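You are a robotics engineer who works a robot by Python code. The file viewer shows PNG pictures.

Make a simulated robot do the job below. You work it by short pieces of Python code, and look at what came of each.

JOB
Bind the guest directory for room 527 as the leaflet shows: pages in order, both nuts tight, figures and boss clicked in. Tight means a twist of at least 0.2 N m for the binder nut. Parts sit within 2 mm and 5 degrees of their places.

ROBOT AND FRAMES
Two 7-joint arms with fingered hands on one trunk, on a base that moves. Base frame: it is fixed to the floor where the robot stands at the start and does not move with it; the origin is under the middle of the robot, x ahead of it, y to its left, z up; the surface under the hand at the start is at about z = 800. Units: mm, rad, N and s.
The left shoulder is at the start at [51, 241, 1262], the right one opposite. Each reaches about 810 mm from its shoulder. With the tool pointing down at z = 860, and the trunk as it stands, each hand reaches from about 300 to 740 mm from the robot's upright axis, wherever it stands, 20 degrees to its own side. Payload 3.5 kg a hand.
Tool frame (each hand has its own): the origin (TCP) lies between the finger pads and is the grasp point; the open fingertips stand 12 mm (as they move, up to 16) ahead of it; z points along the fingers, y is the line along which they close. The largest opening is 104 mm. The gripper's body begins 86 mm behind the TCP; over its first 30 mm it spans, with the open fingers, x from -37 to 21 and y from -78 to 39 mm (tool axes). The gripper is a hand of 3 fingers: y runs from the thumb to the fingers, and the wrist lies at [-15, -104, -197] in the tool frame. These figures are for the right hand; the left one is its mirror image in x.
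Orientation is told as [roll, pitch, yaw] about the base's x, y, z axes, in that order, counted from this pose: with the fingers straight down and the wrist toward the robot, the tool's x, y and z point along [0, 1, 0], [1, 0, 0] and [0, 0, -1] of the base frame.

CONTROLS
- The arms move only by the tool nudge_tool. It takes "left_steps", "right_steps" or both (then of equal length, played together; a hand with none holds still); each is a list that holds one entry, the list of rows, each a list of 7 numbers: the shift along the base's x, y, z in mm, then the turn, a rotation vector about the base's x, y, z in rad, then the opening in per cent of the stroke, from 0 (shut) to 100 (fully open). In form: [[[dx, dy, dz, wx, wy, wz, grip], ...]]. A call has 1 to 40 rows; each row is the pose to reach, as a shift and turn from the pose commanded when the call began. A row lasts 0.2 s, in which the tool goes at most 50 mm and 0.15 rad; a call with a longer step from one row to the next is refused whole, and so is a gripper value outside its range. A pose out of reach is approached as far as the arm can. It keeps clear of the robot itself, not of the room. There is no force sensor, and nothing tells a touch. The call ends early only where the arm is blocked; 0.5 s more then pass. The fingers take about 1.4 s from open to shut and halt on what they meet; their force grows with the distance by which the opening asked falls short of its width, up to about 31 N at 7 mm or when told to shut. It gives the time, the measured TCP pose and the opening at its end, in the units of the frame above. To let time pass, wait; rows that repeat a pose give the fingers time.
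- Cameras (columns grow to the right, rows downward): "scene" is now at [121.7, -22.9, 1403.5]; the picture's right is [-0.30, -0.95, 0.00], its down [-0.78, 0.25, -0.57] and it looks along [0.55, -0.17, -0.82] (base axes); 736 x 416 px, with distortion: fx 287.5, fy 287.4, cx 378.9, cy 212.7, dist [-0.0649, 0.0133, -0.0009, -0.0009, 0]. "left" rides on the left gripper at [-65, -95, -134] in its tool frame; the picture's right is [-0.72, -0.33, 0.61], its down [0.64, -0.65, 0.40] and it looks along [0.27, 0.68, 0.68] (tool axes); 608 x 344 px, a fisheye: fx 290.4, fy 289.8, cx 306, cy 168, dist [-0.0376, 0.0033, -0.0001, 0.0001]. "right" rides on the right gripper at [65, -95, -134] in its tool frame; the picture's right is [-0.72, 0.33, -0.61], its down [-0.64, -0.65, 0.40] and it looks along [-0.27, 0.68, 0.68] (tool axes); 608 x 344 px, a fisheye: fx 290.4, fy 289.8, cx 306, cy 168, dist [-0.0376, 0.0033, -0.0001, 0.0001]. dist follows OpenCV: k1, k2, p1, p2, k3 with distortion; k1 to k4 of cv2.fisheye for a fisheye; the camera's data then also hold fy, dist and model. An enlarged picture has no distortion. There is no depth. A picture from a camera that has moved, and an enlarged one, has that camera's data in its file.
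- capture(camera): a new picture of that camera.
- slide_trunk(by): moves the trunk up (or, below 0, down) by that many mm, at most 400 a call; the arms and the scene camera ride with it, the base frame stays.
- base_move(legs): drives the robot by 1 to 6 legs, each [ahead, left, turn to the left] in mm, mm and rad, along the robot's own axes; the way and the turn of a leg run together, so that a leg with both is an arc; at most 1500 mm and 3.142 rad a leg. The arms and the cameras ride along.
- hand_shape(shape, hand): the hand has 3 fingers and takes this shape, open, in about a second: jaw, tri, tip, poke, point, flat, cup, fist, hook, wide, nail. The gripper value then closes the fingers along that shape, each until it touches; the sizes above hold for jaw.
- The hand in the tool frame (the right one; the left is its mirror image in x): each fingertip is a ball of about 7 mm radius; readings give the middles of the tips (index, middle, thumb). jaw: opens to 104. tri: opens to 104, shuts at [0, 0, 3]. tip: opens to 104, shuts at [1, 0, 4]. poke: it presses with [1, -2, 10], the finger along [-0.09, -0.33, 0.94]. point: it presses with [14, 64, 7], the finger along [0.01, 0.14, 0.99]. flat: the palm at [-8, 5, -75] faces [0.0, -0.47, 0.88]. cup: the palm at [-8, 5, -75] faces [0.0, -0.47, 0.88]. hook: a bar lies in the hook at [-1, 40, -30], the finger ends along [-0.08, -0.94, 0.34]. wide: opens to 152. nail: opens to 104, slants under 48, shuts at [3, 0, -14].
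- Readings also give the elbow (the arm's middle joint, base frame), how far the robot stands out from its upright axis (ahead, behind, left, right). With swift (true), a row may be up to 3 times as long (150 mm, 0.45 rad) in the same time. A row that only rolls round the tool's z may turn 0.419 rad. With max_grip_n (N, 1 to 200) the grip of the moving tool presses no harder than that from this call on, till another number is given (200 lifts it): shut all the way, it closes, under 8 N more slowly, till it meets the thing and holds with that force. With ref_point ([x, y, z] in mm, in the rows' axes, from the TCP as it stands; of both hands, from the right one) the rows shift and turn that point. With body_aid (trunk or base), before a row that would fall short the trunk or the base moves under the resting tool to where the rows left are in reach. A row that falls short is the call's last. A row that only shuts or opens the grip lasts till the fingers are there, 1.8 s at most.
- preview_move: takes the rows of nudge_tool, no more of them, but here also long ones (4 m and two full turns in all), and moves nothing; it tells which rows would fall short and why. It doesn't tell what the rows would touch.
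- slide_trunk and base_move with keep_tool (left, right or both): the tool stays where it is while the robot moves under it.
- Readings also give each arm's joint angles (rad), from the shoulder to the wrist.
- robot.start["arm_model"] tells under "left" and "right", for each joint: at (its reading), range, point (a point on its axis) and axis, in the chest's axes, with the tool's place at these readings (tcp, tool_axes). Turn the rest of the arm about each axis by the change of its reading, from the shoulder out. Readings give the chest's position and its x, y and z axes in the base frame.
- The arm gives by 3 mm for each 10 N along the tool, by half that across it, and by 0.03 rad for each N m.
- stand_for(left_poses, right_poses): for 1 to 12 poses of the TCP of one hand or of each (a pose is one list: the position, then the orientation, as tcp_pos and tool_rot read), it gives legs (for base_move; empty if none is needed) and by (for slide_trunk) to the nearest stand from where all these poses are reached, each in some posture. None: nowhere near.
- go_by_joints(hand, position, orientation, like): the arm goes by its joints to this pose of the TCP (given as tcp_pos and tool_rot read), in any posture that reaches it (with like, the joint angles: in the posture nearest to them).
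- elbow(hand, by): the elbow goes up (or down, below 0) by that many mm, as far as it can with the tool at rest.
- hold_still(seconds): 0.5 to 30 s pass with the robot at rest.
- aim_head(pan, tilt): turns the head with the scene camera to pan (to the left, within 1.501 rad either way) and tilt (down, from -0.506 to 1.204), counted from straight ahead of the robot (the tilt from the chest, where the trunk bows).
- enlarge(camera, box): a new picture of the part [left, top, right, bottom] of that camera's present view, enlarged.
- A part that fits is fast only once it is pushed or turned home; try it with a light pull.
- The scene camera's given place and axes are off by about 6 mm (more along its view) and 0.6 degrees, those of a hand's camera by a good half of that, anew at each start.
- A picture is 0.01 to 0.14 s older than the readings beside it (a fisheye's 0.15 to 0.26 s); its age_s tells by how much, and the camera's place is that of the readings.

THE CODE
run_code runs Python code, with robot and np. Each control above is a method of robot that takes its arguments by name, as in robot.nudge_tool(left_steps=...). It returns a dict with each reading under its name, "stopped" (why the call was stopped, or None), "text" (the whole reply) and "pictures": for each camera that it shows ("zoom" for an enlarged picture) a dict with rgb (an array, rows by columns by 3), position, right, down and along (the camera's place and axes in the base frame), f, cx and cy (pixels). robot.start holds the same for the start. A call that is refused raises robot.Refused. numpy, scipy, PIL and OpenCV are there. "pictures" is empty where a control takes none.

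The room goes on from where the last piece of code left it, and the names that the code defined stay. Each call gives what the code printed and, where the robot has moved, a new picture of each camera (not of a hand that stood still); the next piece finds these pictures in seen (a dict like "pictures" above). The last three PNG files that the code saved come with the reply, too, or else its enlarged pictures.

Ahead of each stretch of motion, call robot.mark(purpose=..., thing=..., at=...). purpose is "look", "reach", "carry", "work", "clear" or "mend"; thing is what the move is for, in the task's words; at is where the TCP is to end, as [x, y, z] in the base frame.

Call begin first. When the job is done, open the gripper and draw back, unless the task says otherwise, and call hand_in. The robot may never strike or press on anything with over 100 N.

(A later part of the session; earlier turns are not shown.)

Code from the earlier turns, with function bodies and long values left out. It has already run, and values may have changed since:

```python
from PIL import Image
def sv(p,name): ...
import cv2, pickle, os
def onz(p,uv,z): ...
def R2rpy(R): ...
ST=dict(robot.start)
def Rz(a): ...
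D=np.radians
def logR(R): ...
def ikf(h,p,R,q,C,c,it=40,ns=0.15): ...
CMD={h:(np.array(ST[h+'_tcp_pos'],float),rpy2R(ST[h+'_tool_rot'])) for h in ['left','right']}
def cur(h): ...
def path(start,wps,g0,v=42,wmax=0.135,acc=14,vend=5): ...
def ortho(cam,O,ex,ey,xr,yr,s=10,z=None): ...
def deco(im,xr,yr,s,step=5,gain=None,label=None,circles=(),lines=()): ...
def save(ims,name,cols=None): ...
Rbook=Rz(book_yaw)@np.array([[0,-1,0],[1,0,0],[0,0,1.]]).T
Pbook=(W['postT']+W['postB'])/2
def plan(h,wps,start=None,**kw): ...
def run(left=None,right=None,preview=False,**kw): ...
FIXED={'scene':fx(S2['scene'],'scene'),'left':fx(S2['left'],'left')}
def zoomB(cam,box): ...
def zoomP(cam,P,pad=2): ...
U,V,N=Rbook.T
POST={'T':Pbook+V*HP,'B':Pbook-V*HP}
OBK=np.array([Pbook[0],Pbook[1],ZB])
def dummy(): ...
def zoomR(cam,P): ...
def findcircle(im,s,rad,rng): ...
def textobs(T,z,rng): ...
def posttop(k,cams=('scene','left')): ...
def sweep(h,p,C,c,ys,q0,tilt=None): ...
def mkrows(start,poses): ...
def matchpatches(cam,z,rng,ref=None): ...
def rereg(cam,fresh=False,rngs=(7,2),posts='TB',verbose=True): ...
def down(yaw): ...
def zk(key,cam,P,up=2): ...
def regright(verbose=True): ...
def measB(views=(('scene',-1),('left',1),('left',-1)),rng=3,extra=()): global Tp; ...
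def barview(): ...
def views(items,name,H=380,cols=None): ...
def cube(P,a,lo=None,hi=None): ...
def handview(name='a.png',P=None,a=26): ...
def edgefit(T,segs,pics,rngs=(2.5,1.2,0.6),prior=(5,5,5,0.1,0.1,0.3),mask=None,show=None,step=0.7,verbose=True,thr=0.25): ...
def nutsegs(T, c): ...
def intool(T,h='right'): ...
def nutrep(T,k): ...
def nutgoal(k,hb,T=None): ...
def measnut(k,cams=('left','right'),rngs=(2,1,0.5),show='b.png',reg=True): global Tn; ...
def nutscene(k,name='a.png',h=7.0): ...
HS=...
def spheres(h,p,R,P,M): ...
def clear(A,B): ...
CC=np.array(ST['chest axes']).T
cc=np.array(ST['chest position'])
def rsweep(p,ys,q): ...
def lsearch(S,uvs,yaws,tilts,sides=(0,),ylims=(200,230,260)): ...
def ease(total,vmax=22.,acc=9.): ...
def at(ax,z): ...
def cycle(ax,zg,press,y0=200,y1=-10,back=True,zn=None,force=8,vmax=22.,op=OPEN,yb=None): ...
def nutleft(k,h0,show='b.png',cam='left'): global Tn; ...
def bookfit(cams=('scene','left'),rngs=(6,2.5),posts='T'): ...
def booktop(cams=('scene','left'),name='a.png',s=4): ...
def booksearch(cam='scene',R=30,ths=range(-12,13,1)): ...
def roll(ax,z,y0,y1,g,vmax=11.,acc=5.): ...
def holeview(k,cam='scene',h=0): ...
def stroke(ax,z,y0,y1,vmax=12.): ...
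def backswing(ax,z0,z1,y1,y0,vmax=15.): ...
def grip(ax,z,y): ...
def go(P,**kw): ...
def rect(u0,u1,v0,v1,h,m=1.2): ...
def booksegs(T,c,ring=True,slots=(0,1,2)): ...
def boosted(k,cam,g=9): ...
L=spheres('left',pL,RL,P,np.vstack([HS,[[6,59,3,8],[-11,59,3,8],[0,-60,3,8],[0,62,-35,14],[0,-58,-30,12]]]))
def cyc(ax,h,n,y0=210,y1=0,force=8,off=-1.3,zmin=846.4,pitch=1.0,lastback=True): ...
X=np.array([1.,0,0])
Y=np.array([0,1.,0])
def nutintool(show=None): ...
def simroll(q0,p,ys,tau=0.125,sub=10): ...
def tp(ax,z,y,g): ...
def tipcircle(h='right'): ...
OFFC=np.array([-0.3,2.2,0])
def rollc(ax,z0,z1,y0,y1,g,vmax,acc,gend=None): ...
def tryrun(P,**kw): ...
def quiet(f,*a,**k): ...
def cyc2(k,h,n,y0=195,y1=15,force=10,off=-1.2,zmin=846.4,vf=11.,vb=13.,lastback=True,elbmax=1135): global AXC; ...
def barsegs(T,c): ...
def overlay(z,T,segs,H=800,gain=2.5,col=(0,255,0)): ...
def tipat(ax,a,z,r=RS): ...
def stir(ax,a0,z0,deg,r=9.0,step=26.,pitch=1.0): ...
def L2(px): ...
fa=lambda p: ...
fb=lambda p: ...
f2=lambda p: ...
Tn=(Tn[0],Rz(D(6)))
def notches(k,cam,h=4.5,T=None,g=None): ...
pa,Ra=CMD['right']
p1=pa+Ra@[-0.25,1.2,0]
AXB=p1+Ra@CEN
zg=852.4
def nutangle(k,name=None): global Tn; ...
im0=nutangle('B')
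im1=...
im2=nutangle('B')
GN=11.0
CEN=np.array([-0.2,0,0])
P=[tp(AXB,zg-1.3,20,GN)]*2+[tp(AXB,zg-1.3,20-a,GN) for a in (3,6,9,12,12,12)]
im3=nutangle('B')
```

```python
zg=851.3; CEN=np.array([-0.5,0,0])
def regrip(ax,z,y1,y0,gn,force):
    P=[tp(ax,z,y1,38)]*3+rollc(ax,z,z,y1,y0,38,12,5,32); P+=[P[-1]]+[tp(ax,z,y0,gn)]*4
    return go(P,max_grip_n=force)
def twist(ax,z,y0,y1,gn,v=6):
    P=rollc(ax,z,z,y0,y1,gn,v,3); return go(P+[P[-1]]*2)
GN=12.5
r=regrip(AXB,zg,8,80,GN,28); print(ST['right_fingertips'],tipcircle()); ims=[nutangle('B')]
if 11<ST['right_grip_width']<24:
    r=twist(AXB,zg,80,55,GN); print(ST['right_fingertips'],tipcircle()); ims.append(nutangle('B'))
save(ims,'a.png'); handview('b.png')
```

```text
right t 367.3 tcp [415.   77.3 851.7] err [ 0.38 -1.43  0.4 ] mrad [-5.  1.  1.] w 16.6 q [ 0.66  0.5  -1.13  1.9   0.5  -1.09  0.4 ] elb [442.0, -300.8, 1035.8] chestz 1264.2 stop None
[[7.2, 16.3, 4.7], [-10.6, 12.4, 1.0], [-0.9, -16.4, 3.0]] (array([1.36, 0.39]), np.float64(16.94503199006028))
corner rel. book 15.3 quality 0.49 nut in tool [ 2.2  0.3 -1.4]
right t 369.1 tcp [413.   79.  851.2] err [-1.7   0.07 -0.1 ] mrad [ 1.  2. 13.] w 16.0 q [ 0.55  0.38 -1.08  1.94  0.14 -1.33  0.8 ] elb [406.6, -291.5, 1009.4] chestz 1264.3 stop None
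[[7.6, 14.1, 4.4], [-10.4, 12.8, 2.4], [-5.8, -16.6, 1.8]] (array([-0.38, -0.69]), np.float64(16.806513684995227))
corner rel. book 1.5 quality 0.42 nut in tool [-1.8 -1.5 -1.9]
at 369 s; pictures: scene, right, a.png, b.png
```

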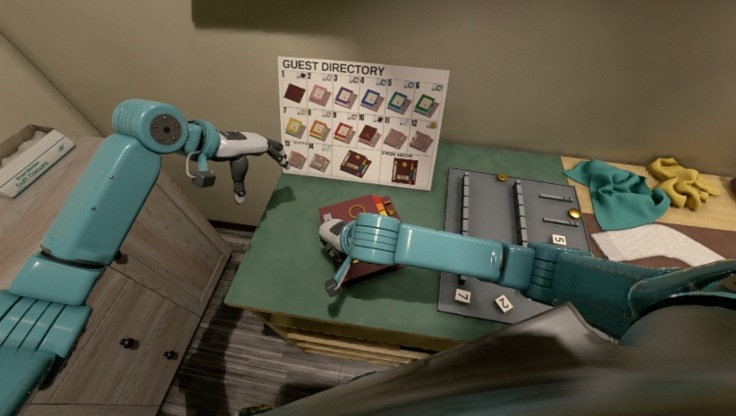

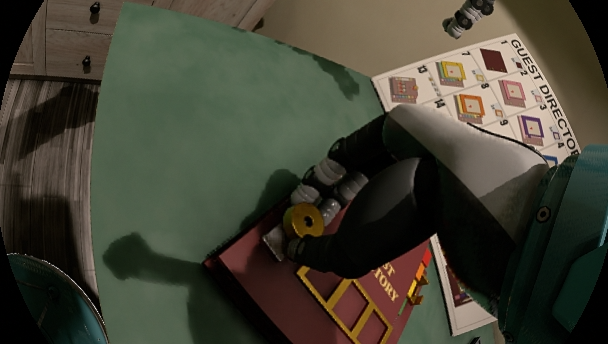

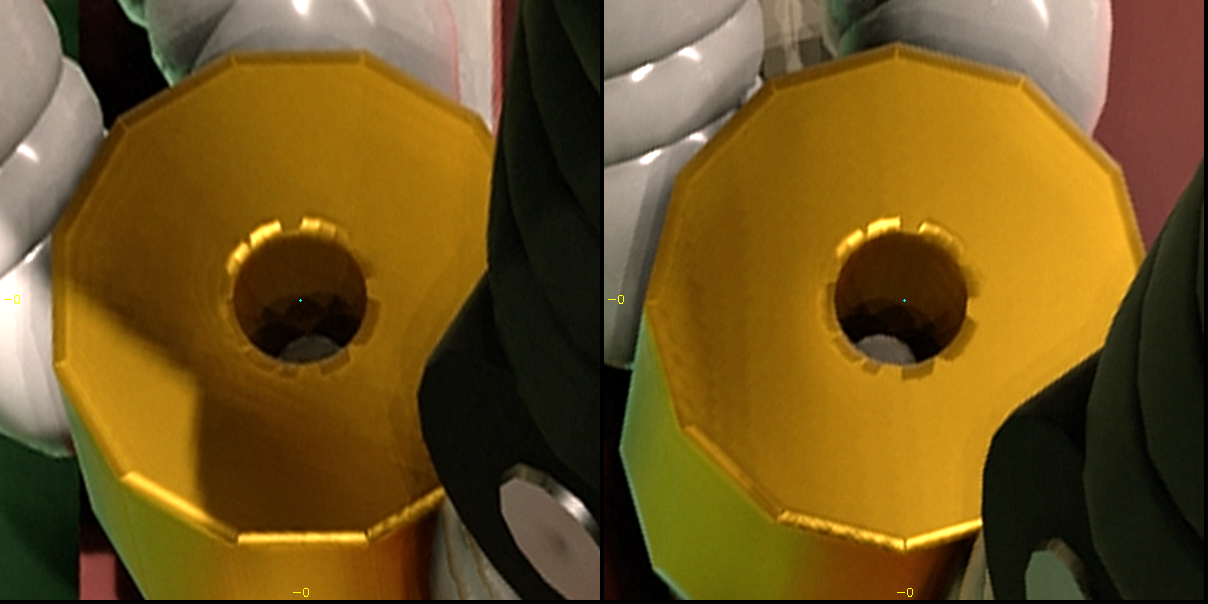

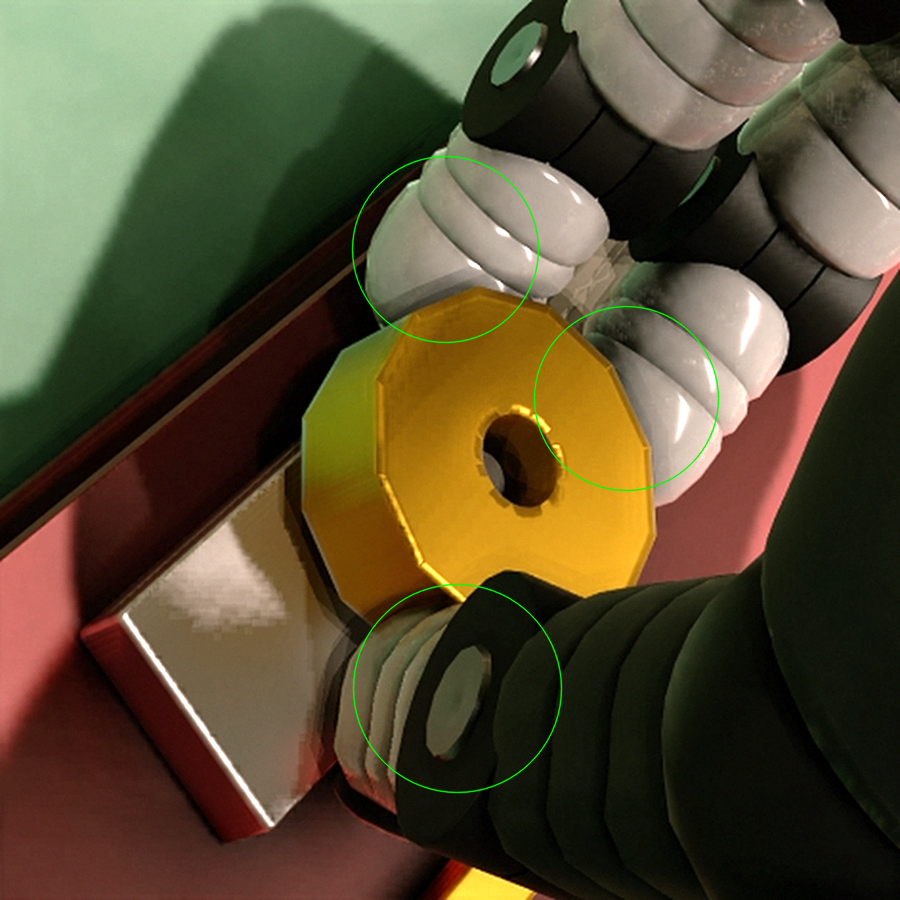

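```python
CEN=np.array([0.5,0,0])
r=twist(AXB,zg,55,45,GN,4); print(ST['right_fingertips'],tipcircle()); ims=[nutangle('B')]
r=go([tp(AXB,zg,45,38)]*4); ims.append(nutangle('B'))
save(ims,'a.png'); bookfit(cams=('left','scene'),rngs=(4,2))
Tn=(Tn[0],Rz(D(20))); nutleft('B',4.3,'b.png')
```

```text
right t 370.6 tcp [414.3  79.7 851.9] err [-1.16  1.41  0.6 ] mrad [ 4.  0. 19.] w 14.4 q [ 0.51  0.32 -1.06  1.93  0.02 -1.44  0.93] elb [391.2, -277.6, 1000.4] chestz 1264.3 stop None
[[8.0, 13.9, 3.5], [-10.6, 14.5, 3.2], [-10.0, -16.1, 1.9]] (array([-1.78, -0.63]), np.float64(17.516398158708725))
corner rel. book 29.6 quality 0.44 nut in tool [-1.3 -1.6 -1.2]
right t 372.9 tcp [416.6  78.7 853. ] err [1.14 0.41 1.7 ] mrad [-1. -5.  1.] w 41.3 q [ 0.51  0.31 -1.06  1.93  0.01 -1.46  0.94] elb [388.9, -277.2, 997.9] chestz 1264.3 stop None
corner rel. book 0.2 quality 0.56 nut in tool [ 1.8 -1.7 -0.1]
6 du,dv,deg [0.45 1.06] -0.37 res [0.09 0.32 0.23 0.07 0.06 0.44]
6 du,dv,deg [-0.03  0.09] -0.05 res [0.11 0.32 0.14 0.04 0.02 0.42]
Pbook [456.56 105.46 848.58] yaw 36.06 B [416.23  76.08 848.58] T [496.9  134.83 848.58]
edgefit n [139] inl 0.83 med 0.047
nut top rel. post top [ 1.22 -1.01  1.41] bottom [ 0.88 -0.83 -7.73] lean u,v deg [ 2.1  -1.14] corner dir 6.3
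height if centred 3.76 across [-0.17 -0.62]
at 373 s; pictures: scene, right, a.png, b.png
```

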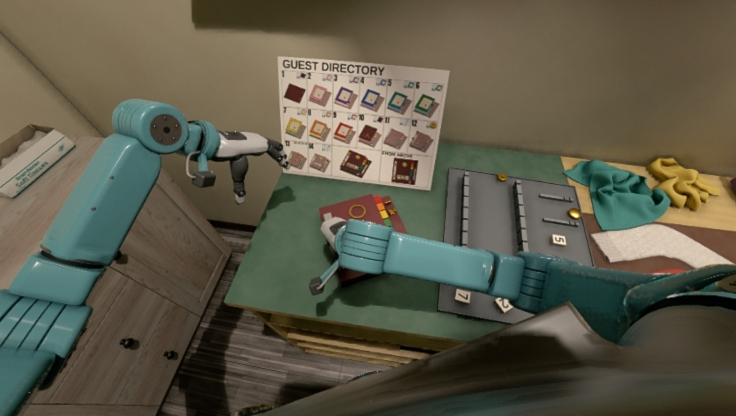

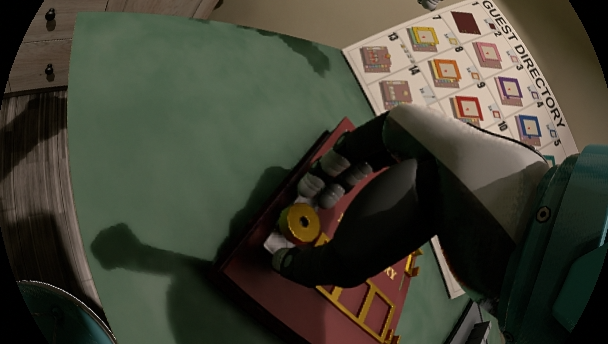

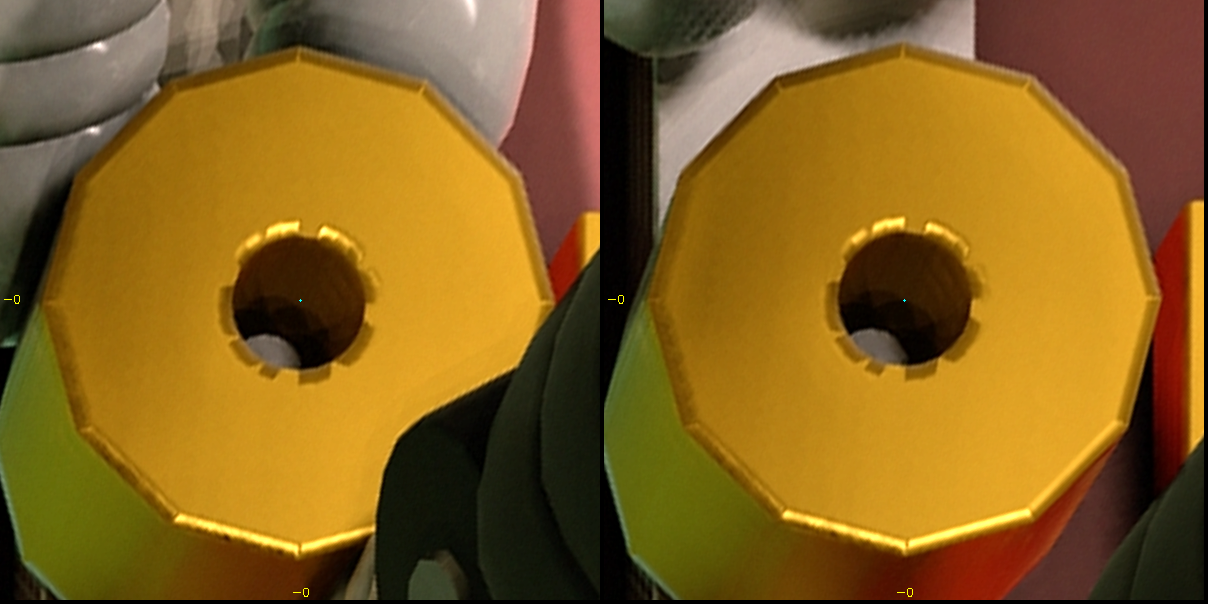

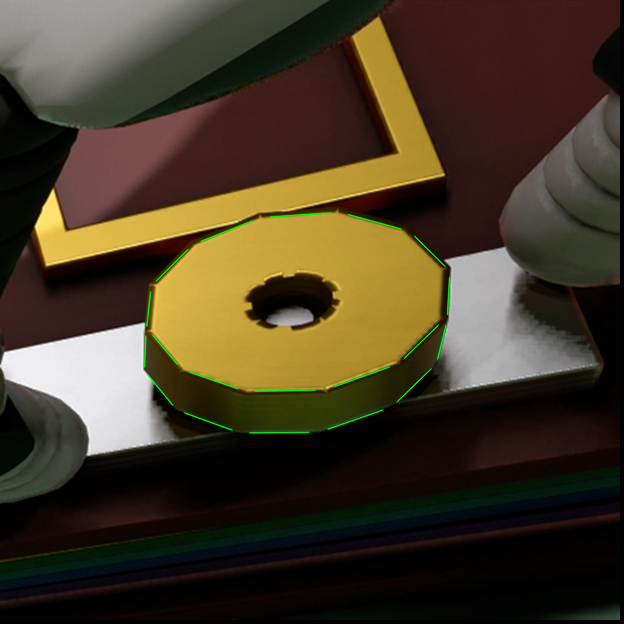

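```python
NUT2=np.array([785.5,-262.3,820.])
z=zoomR('scene',cube(NUT2,45,-12,12)); im=Image.fromarray(z['rgb']); im.resize((im.width*2,im.height*2),Image.LANCZOS).save('a.png')
save([deco(ortho('scene',NUT2,X,Y,(-60,50),(-60,60),8,zoomR('scene',cube(NUT2,60,-2,2))),(-60,50),(-60,60),8,10,circles=[(0,0,12.9)])],'b.png')
q0=np.array(ST['right_joint angles'])
ST_=rsweep(at(POST['T'],852.),range(50,181,10),q0); ST_.update(rsweep(at(POST['T'],852.),range(40,-41,-10),q0))
print({y:round(clear(L,s)) for y,s in sorted(ST_.items())})
q=q0
for y in range(40,181,20):
    q,e,m,P_=ikf('right',at(POST['T'],852.),down(y),q,CC,cc,it=25,ns=0.02); print(y,q.round(2),round(e,1),(P_[3]).round(0))
```

```text
{-40: -13, -30: -12, -20: 0, -10: 18, 0: 37, 10: 56, 20: 62, 30: 60, 40: 58, 50: 56, 60: 55, 70: 54, 80: 53, 90: 53, 100: 52, 110: 53, 120: 53, 130: 54, 140: 55, 150: 55, 160: 51}
40 [ 0.69  0.2  -0.98  1.56  0.11 -1.33  0.9 ] 0.0 [ 412. -222. 1024.]
60 [ 0.75  0.31 -1.03  1.57  0.38 -1.13  0.58] 0.0 [ 438. -242. 1040.]
80 [ 0.85  0.37 -1.1   1.5   0.73 -0.96  0.17] 0.0 [ 462. -248. 1062.]
100 [ 0.94  0.37 -1.16  1.35  1.13 -0.91 -0.37] 0.0 [ 476. -238. 1081.]
120 [ 1.    0.3  -1.14  1.13  1.43 -1.04 -0.92] 0.0 [ 475. -211. 1092.]
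140 [ 1.08  0.15 -1.11  0.83  1.56 -1.26 -1.4 ] 0.0 [ 465. -166. 1108.]
160 [ 1.23 -0.15 -1.07  0.2   1.56 -1.48 -1.98] 1.9 [ 426.  -85. 1152.]
180 [ 1.19 -0.08 -1.11  0.43  1.48 -1.64 -2.1 ] 28.8 [ 436. -101. 1140.]
at 373 s; pictures: a.png, b.png
```

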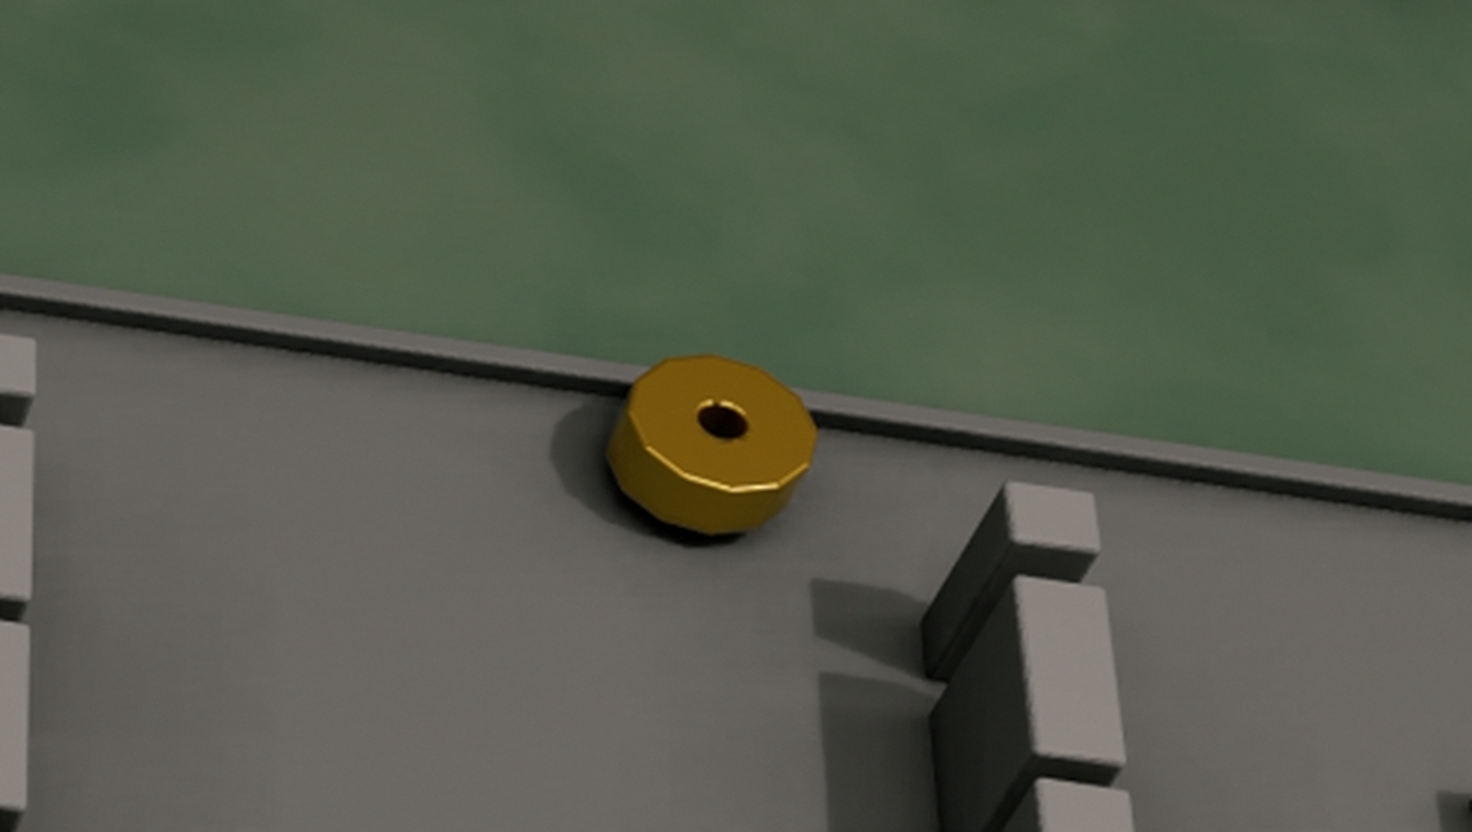

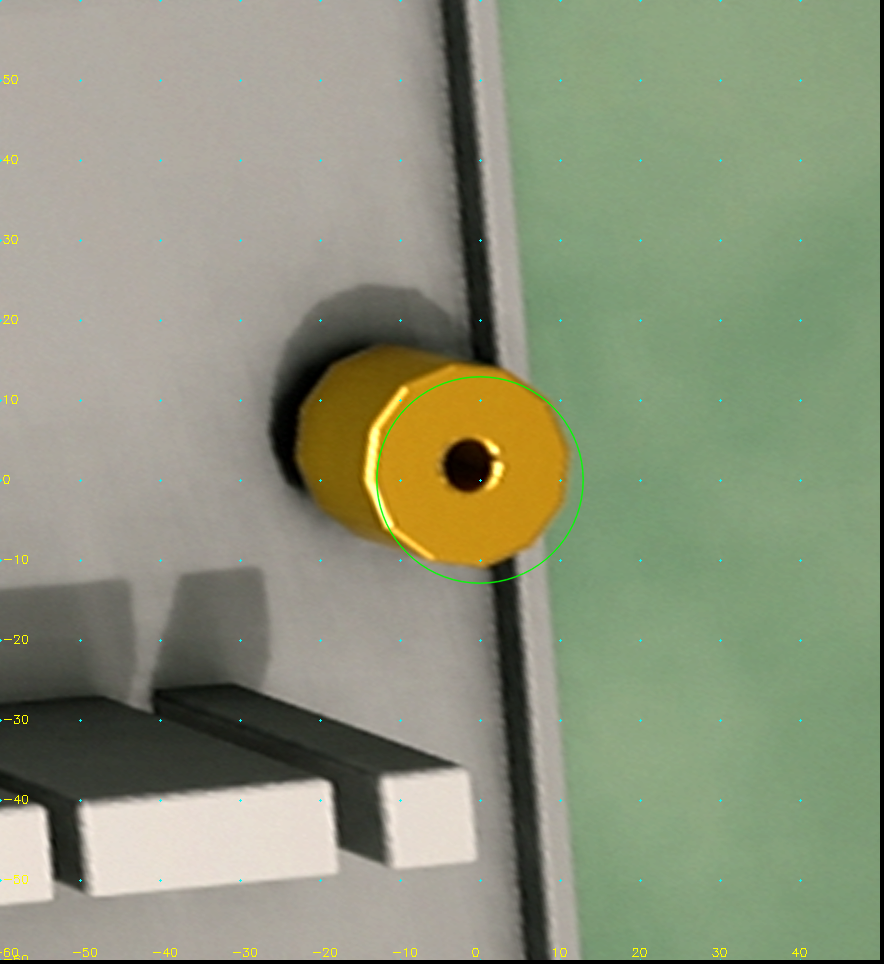

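```python
NUT2=np.array([784.,-260.5,820.])
pa,Ra=CMD['right']
for yw in (-90,-85,-80,-75):
    rows=plan('right',[dict(p=pa+[0,0,45],R=Ra,g=38,r=25),dict(p=at(NUT2,895),R=down(yw),r=30),dict(p=at(NUT2,820.6),R=down(yw),g=34)])
    print(yw,end=' '); run(right=rows,preview=True)
q=np.array(ST['right_joint angles'])
for (p_,R_,g_) in path(CMD['right'],[dict(p=pa+[0,0,45],R=Ra,g=38,r=25),dict(p=at(NUT2,895),R=down(-80),r=30),dict(p=at(NUT2,820.6),R=down(-80),g=34)],38)[::2]:
    q,e,m,P_=ikf('right',p_,R_,q,CC,cc,it=15,ns=0.02); print(p_.round(0),round(np.degrees(R2rpy(R_)[2])),q.round(2),round(e,1),P_[3].round(0),P_[5].round(0))
dummy()
```

```text
-90 23 rows; right hand would fall short: row 21, 22, 23 (row 21: the arm is stretched; short by 5.0 mm and 0.0 rad; the last pose is in reach with the trunk moved by -100.0 mm; with body_aid the robot looks for a place from which the rows are in reach)
-85 22 rows; right hand would fall short: row 21, 22 (row 21: the arm is stretched; short by 7.0 mm and 0.0 rad; the last pose is in reach with the trunk moved by -100.0 mm; with body_aid the robot looks for a place from which the rows are in reach)
-80 21 rows; every row is in reach
-75 21 rows; every row is in reach
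[415.  78. 863.] 45 [ 0.52  0.32 -1.05  1.96  0.03 -1.49  0.93] 0.0 [ 392. -277. 1001.] [ 352.   -6. 1060.]
[438.  58. 896.] 37 [ 0.53  0.34 -0.98  2.06  0.04 -1.64  0.98] 0.0 [ 400. -281. 1006.] [ 364.  -18. 1093.]
[483.  16. 896.] 22 [ 0.49  0.4  -0.87  2.07 -0.01 -1.73  1.1 ] 0.0 [ 401. -303. 1006.] [ 392.  -37. 1093.]
[528. -25. 896.] 7 [ 0.45  0.43 -0.75  2.05 -0.04 -1.8   1.21] 0.0 [ 401. -318. 1007.] [ 426.  -52. 1093.]
[573. -67. 896.] -8 [ 0.44  0.45 -0.62  1.99 -0.06 -1.86  1.31] 0.0 [ 404. -325. 1009.] [ 467.  -66. 1093.]
[ 618. -108.  896.] -24 [ 0.45  0.45 -0.5   1.87 -0.08 -1.91  1.39] 0.0 [ 409. -326. 1013.] [ 516.  -80. 1093.]
[ 663. -149.  895.] -39 [ 0.5   0.44 -0.38  1.71 -0.11 -1.93  1.46] 0.0 [ 420. -318. 1020.] [ 572.  -95. 1093.]
[ 708. -191.  895.] -54 [ 0.59  0.43 -0.27  1.48 -0.16 -1.93  1.54] 0.0 [ 438. -304. 1033.] [ 635. -115. 1093.]
[ 753. -232.  895.] -70 [ 0.74  0.41 -0.17  1.16 -0.22 -1.88  1.63] 0.0 [ 465. -283. 1060.] [ 703. -140. 1092.]
[ 784. -260.  858.] -80 [ 0.94  0.38 -0.14  0.65 -0.28 -1.65  1.77] 0.0 [ 491. -255. 1098.] [ 751. -160. 1055.]
[ 784. -260.  821.] -80 [ 1.07  0.33 -0.16  0.26 -0.32 -1.41  1.86] 0.1 [ 503. -229. 1128.] [ 751. -160. 1018.]
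at 373 s; pictures: scene, a.png
```

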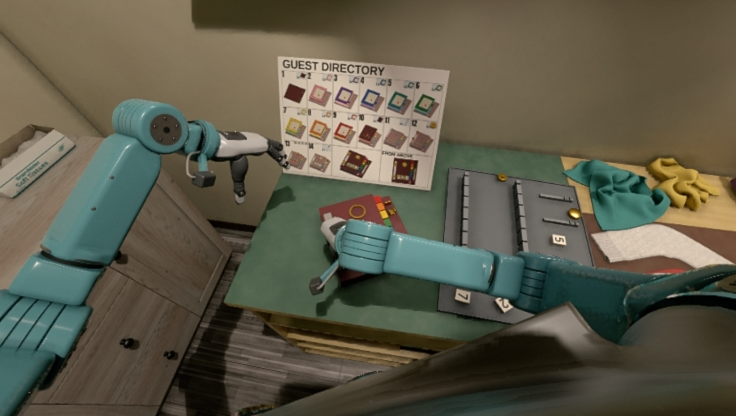

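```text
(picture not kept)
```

```python
F=FIXED['scene']
z=zoomB('scene',[450,135,570,175]); sv(z,'b.png')
print('table far edge',onz(F,np.array([[455,148.],[500,151.],[555,156]]),801.))
NUT2=np.array([784.,-260.5,820.]); Rg=down(-77); pre=at(NUT2,850.)-Rg@[1.0,0,0]
pa,Ra=CMD['right']
wps=[dict(p=pa+[0,0,45],R=Ra,g=38,r=20,v=20),dict(p=[630,-185,897],R=down(-25),r=80),dict(p=pre+[-6,0,42],R=Rg,r=30),dict(p=pre,R=Rg,g=35,v=18)]
PP=path(CMD['right'],wps,38); edge=np.linspace([685,-77,803.],[830.6,-61.5,1063.9],30)
print('camera/wrist to leaflet edge',round(min(np.linalg.norm(edge-(p_+R_@np.array(o)),axis=1).min()-r_ for p_,R_,g_ in PP for o,r_ in (([65,-95,-134],28),([-15,-104,-197],48)))),'max x',round(max((p_+R_@[65,-95,-134])[0] for p_,R_,g_ in PP)+28))
rows=mkrows(CMD['right'],PP+[PP[-1]]); ok=run(right=rows,preview=True)
```

```text
table far edge [[ 879.11 -123.09  801.  ]
 [ 906.41 -259.87  801.  ]
 [ 935.01 -428.53  801.  ]]
camera/wrist to leaflet edge 49 max x 853
22 rows; every row is in reach
at 373 s; pictures: scene, b.png
```

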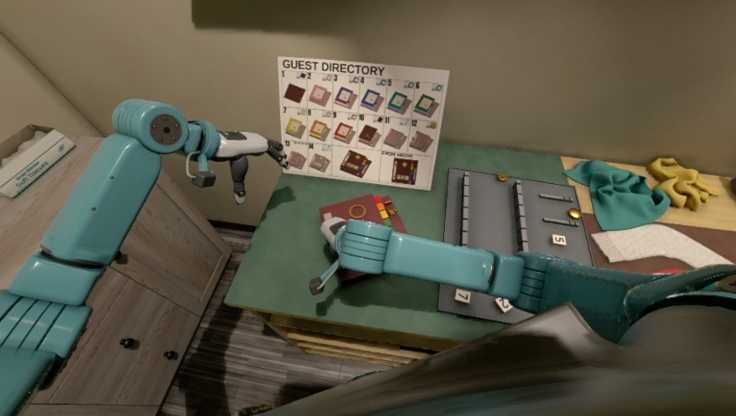

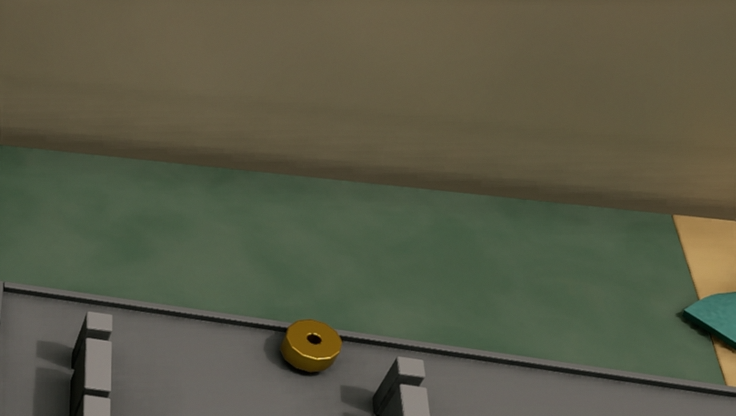

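```python
robot.mark(purpose='reach',thing='second binder nut',at=[float(x) for x in pre])
r=run(right=rows)
z=zoomR('right',cube(NUT2,24,-12,5))
x,y=findcircle(ortho('right',NUT2,X,Y,(-24,24),(-24,24),10,z),10,12.6,8); print(x,y)
best=None
for a in (0,10,20):
    T,o=quiet(edgefit,(NUT2+[x,y,0],Rz(D(a))),nutsegs,[z],rngs=(1.2,0.6),prior=(4,4,1.5,0.01,0.01,0.5)); sc=float(o.split('inl')[1].split()[0])
    if best is None or sc>best[0]: best=(sc,T)
T2=edgefit(best[1],nutsegs,[z],rngs=(0.8,0.5),prior=(4,4,1.5,0.01,0.01,0.5),show='b.png'); print(T2[0]); intool(T2)
save([deco(ortho('right',at(T2[0],809.),X,Y,(-45,35),(-50,40),9,zoomR('right',cube(NUT2,50,-12,5))),(-45,35),(-50,40),9,5)],'a.png')
```

```text
right t 377.6 tcp [ 783.4 -260.7  849.6] err [ 0.37  0.02 -0.4 ] mrad [-1.  6.  5.] w 36.1 q [ 0.9   0.43 -0.28  0.7  -0.13 -1.64  1.78] elb [490.9, -270.8, 1093.8] chestz 1263.7 stop None
0.95 -1.35
edgefit n [134] inl 0.79 med 0.051
[ 783.85 -264.41  816.17]
in tool [-0.21  3.72 33.43] tilt(deg) about tool x,y [1.26 2.18] corner dir 8.5
at 378 s; pictures: scene, right, b.png, a.png
```

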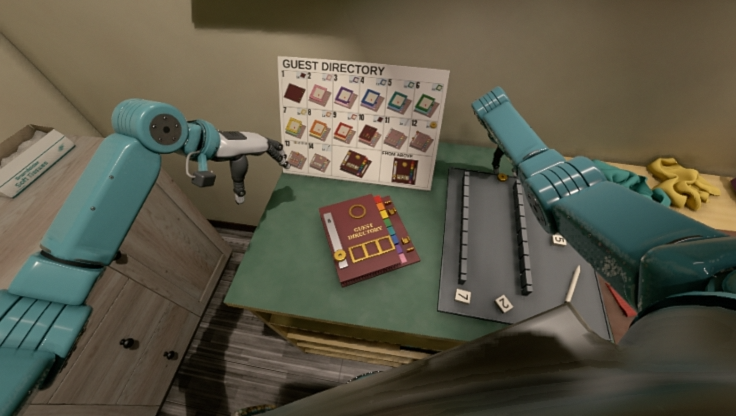

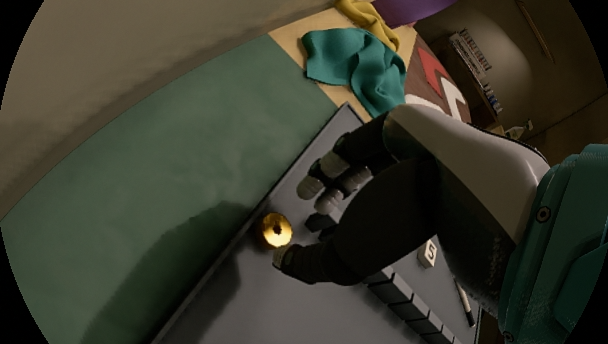

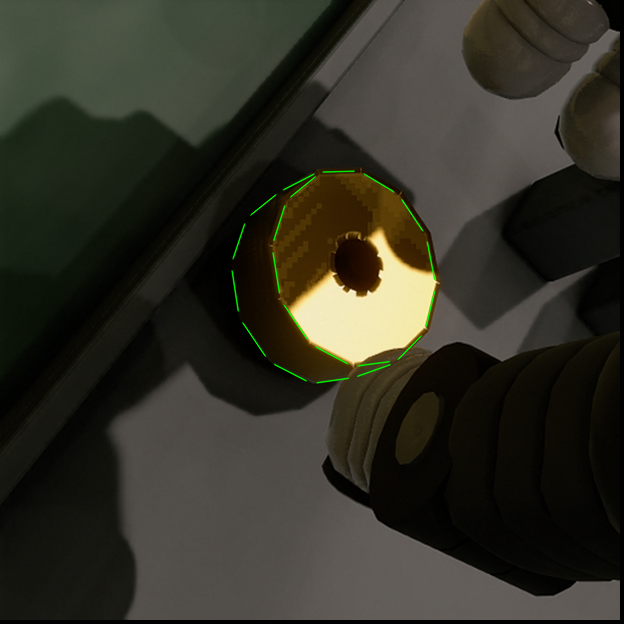

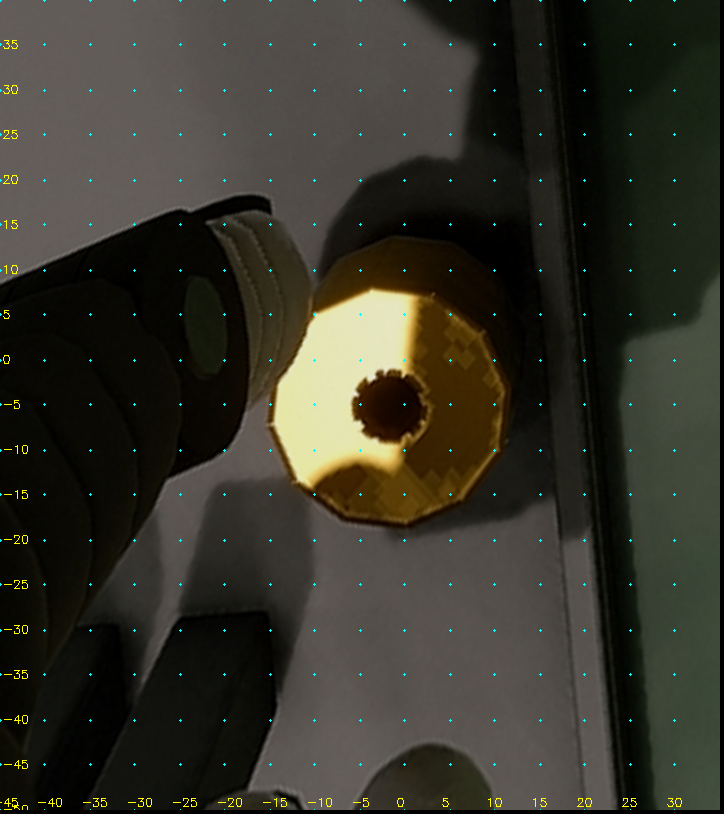

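```python
tgt=np.array([784.6,-263.2,820.6]); pa,Ra=CMD['right']
robot.mark(purpose='reach',thing='second binder nut',at=[float(x) for x in tgt])
P=[(pa+(tgt-pa)*np.array([min(1,s*2),min(1,s*2),s]),Ra,g) for s,g in ((0.2,34),(0.5,33),(0.78,33),(0.94,33),(1.0,33))]; P+=[P[-1]]
r=go(P,max_grip_n=12); print(ST['right_fingertips'])
handview('a.png')
```

```text
right t 379.0 tcp [ 784.1 -263.4  820.5] err [-0.5 -0.2 -0.1] mrad [-3.  3.  5.] w 34.0 q [ 0.97  0.39 -0.29  0.47 -0.16 -1.49  1.82] elb [495.2, -249.3, 1105.0] chestz 1263.7 stop None
[[5.8, 24.9, 4.2], [-10.6, 24.5, 3.9], [0.1, -25.5, 3.5]]
at 379 s; pictures: scene, right, a.png
```

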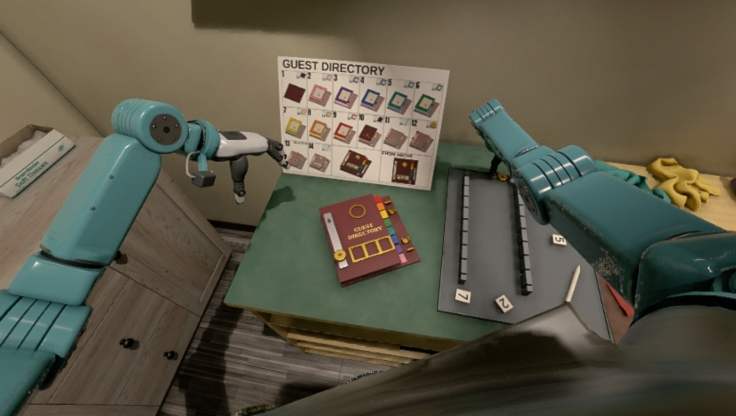

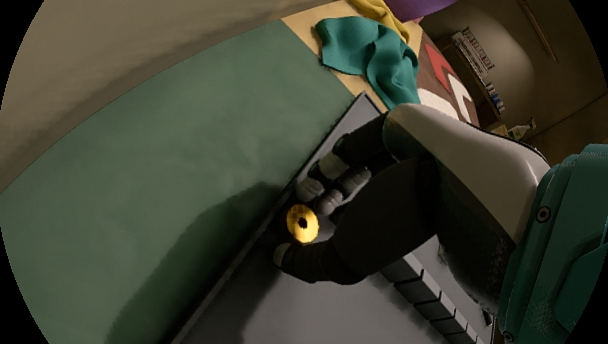

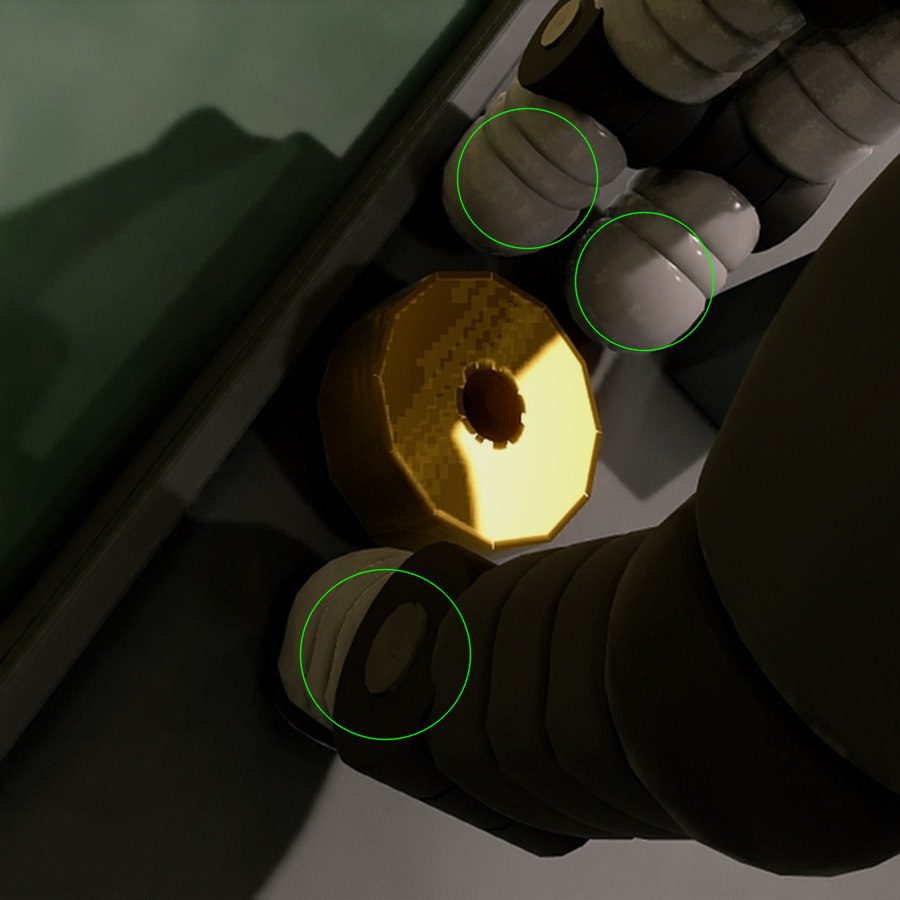

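```python
GN=16.
r=go([(CMD['right'][0],CMD['right'][1],GN)]*4,max_grip_n=12); print(ST['right_fingertips'],tipcircle())
def leafclear(PP):
    A_=np.array([636,337,803.]);B_=np.array([685,-77,803.]);C_=np.array([830.6,-61.5,1063.9]); G=np.array([A_+(B_-A_)*a+(C_-B_)*b for a in np.linspace(0,1,40) for b in np.linspace(0,1,30)])
    return round(min(np.linalg.norm(G-(p_+R_@o[:3]),axis=1).min()-o[3] for p_,R_,g_ in PP for o in HS))
def armcheck(PP,q=None):
    q=np.array(ST['right_joint angles']) if q is None else q; cl=1e9; worst=0; vmax=0; q6=9
    for p_,R_,g_ in PP:
        q2,e,m,P_=ikf('right',p_,R_,q,CC,cc,it=10,ns=0.0); vmax=max(vmax,np.abs(q2-q).max()*5); q=q2; cl=min(cl,clear(L,spheres('right',p_,R_,P_,HS))); worst=max(worst,e); q6=min(q6,abs(q[5]))
    print('left clear',round(cl),'leaflet',leafclear(PP),'ik err',round(worst,1),'max joint speed',round(vmax,1),'min|q6|',round(q6,2),'q end',q.round(2),'elbow',P_[3].round(0))
if 14<ST['right_grip_width']<24:
    pa,Ra=CMD['right']; Rh=down(135); hov=at(POST['T']+OFFC,848.6+18+12)-Rh@[-0.8,0,0]
    wps=[dict(p=pa+[0,0,16],R=Ra,g=GN,v=8,r=1),dict(p=pa+[-6,0,75],R=Ra,r=30),dict(p=[630,-170,900],R=down(0),r=80),dict(p=hov+[0,-8,20],R=Rh,r=25),dict(p=hov,R=Rh,v=10)]
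    PP=path(CMD['right'],wps,GN,vend=3); PP+=[PP[-1]]; print(len(PP)); armcheck(PP)
    rows=mkrows(CMD['right'],PP); ok=run(right=rows,preview=True)
handview('a.png')
```

```text
right t 380.8 tcp [ 783.9 -263.5  820.2] err [-0.7 -0.3 -0.4] mrad [-3.  3.  5.] w 20.0 q [ 0.97  0.39 -0.29  0.47 -0.16 -1.49  1.82] elb [495.2, -249.3, 1105.0] chestz 1263.7 stop None
[[6.0, 16.4, 4.0], [-11.4, 13.4, 3.5], [0.3, -17.3, 1.6]] (array([-0.15,  0.11]), np.float64(17.41391181961846))
35
left clear 49 leaflet 51 ik err 0.0 max joint speed 1.3 min|q6| 1.1 q end [ 1.02  0.19 -0.97  1.    1.41 -1.31 -1.22] elbow [ 466. -181. 1097.]
35 rows; every row is in reach
at 381 s; pictures: scene, right, a.png
```

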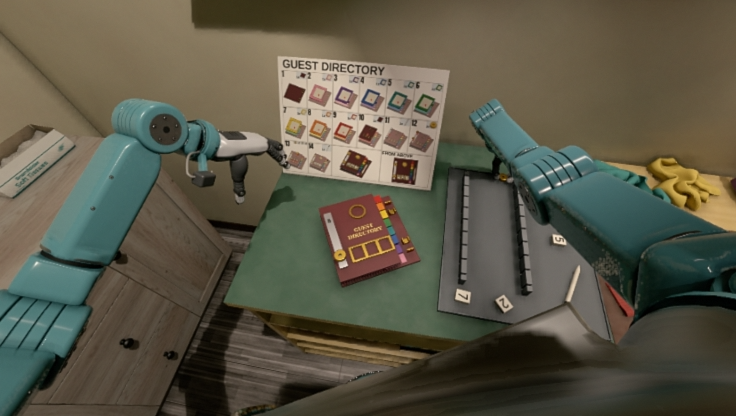

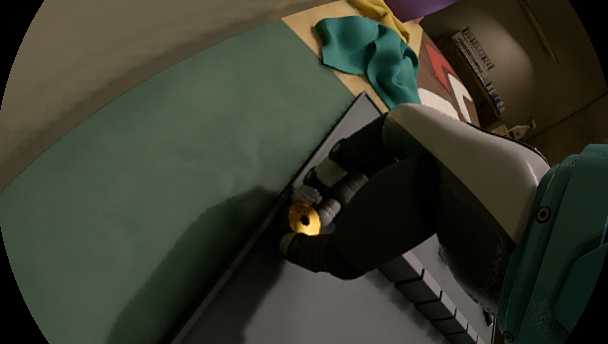

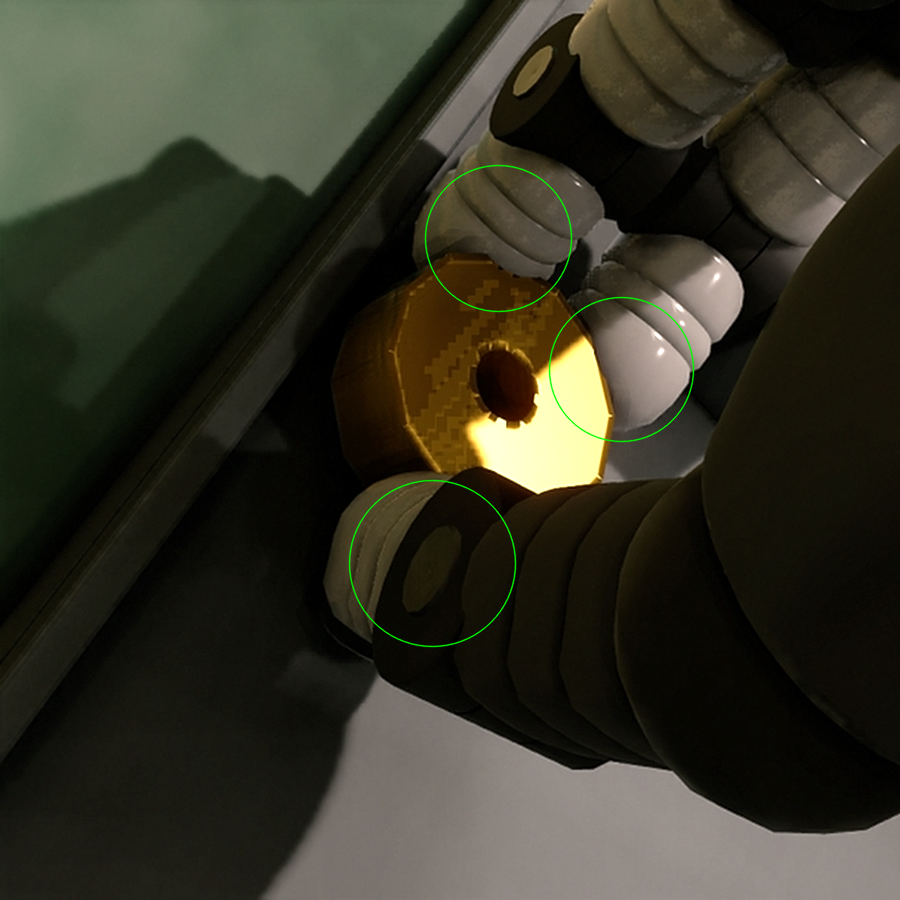

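```python
bookfit(cams=('left','scene'),rngs=(3,2)); PT=posttop('T'); print(PT)
zz=zoomP('scene',[OBK+Rbook@[a,b,31] for a in(15,128) for b in(-75,82)])
Tb=edgefit((Pbook,Rbook),booksegs,[zz],rngs=(1,0.5),prior=(2,2,0.01,1e-4,1e-4,0.03),step=2); print((Tb[0]-Pbook)@Rbook,np.degrees(logR(Tb[1]@Rbook.T)))
robot.mark(purpose='carry',thing='second binder nut',at=[float(x) for x in hov])
r=run(right=rows); print(tipcircle())
views([(c,cube(POST['T'],20,-12,30)) for c in('left','right','scene')],'a.png',520)
```

```text
16 du,dv,deg [ 0.13 -0.19] 0.07 res [0.29 0.24 0.05 0.28 0.08 0.11 0.34 0.12 0.19 0.22 0.22 0.07 0.06 0.11 0.49 0.43]
16 du,dv,deg [ 0.02 -0.02] -0.0 res [0.32 0.26 0.09 0.31 0.11 0.07 0.3  0.07 0.19 0.22 0.25 0.1  0.09 0.13 0.5  0.48]
Pbook [456.48 105.21 848.58] yaw 36.14 B [416.18  75.79 848.58] T [496.78 134.64 848.58]
[(np.float64(-0.22), np.float64(-0.57)), (np.float64(-0.72), np.float64(-0.62))]
edgefit n [350] inl 0.75 med 0.098
[-0.04  0.04  0.  ] [ 0.   -0.   -0.27]
right t 388.2 tcp [496.4 135.9 877.9] err [ 0.37 -0.57 -0.7 ] mrad [ 1. -3. -1.] w 19.9 q [ 1.02  0.19 -0.96  1.    1.4  -1.31 -1.22] elb [464.7, -181.2, 1095.2] chestz 1264.1 stop None
(array([-0.5 ,  0.17]), np.float64(17.48620216087864))
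at 388 s; pictures: scene, right, a.png
```

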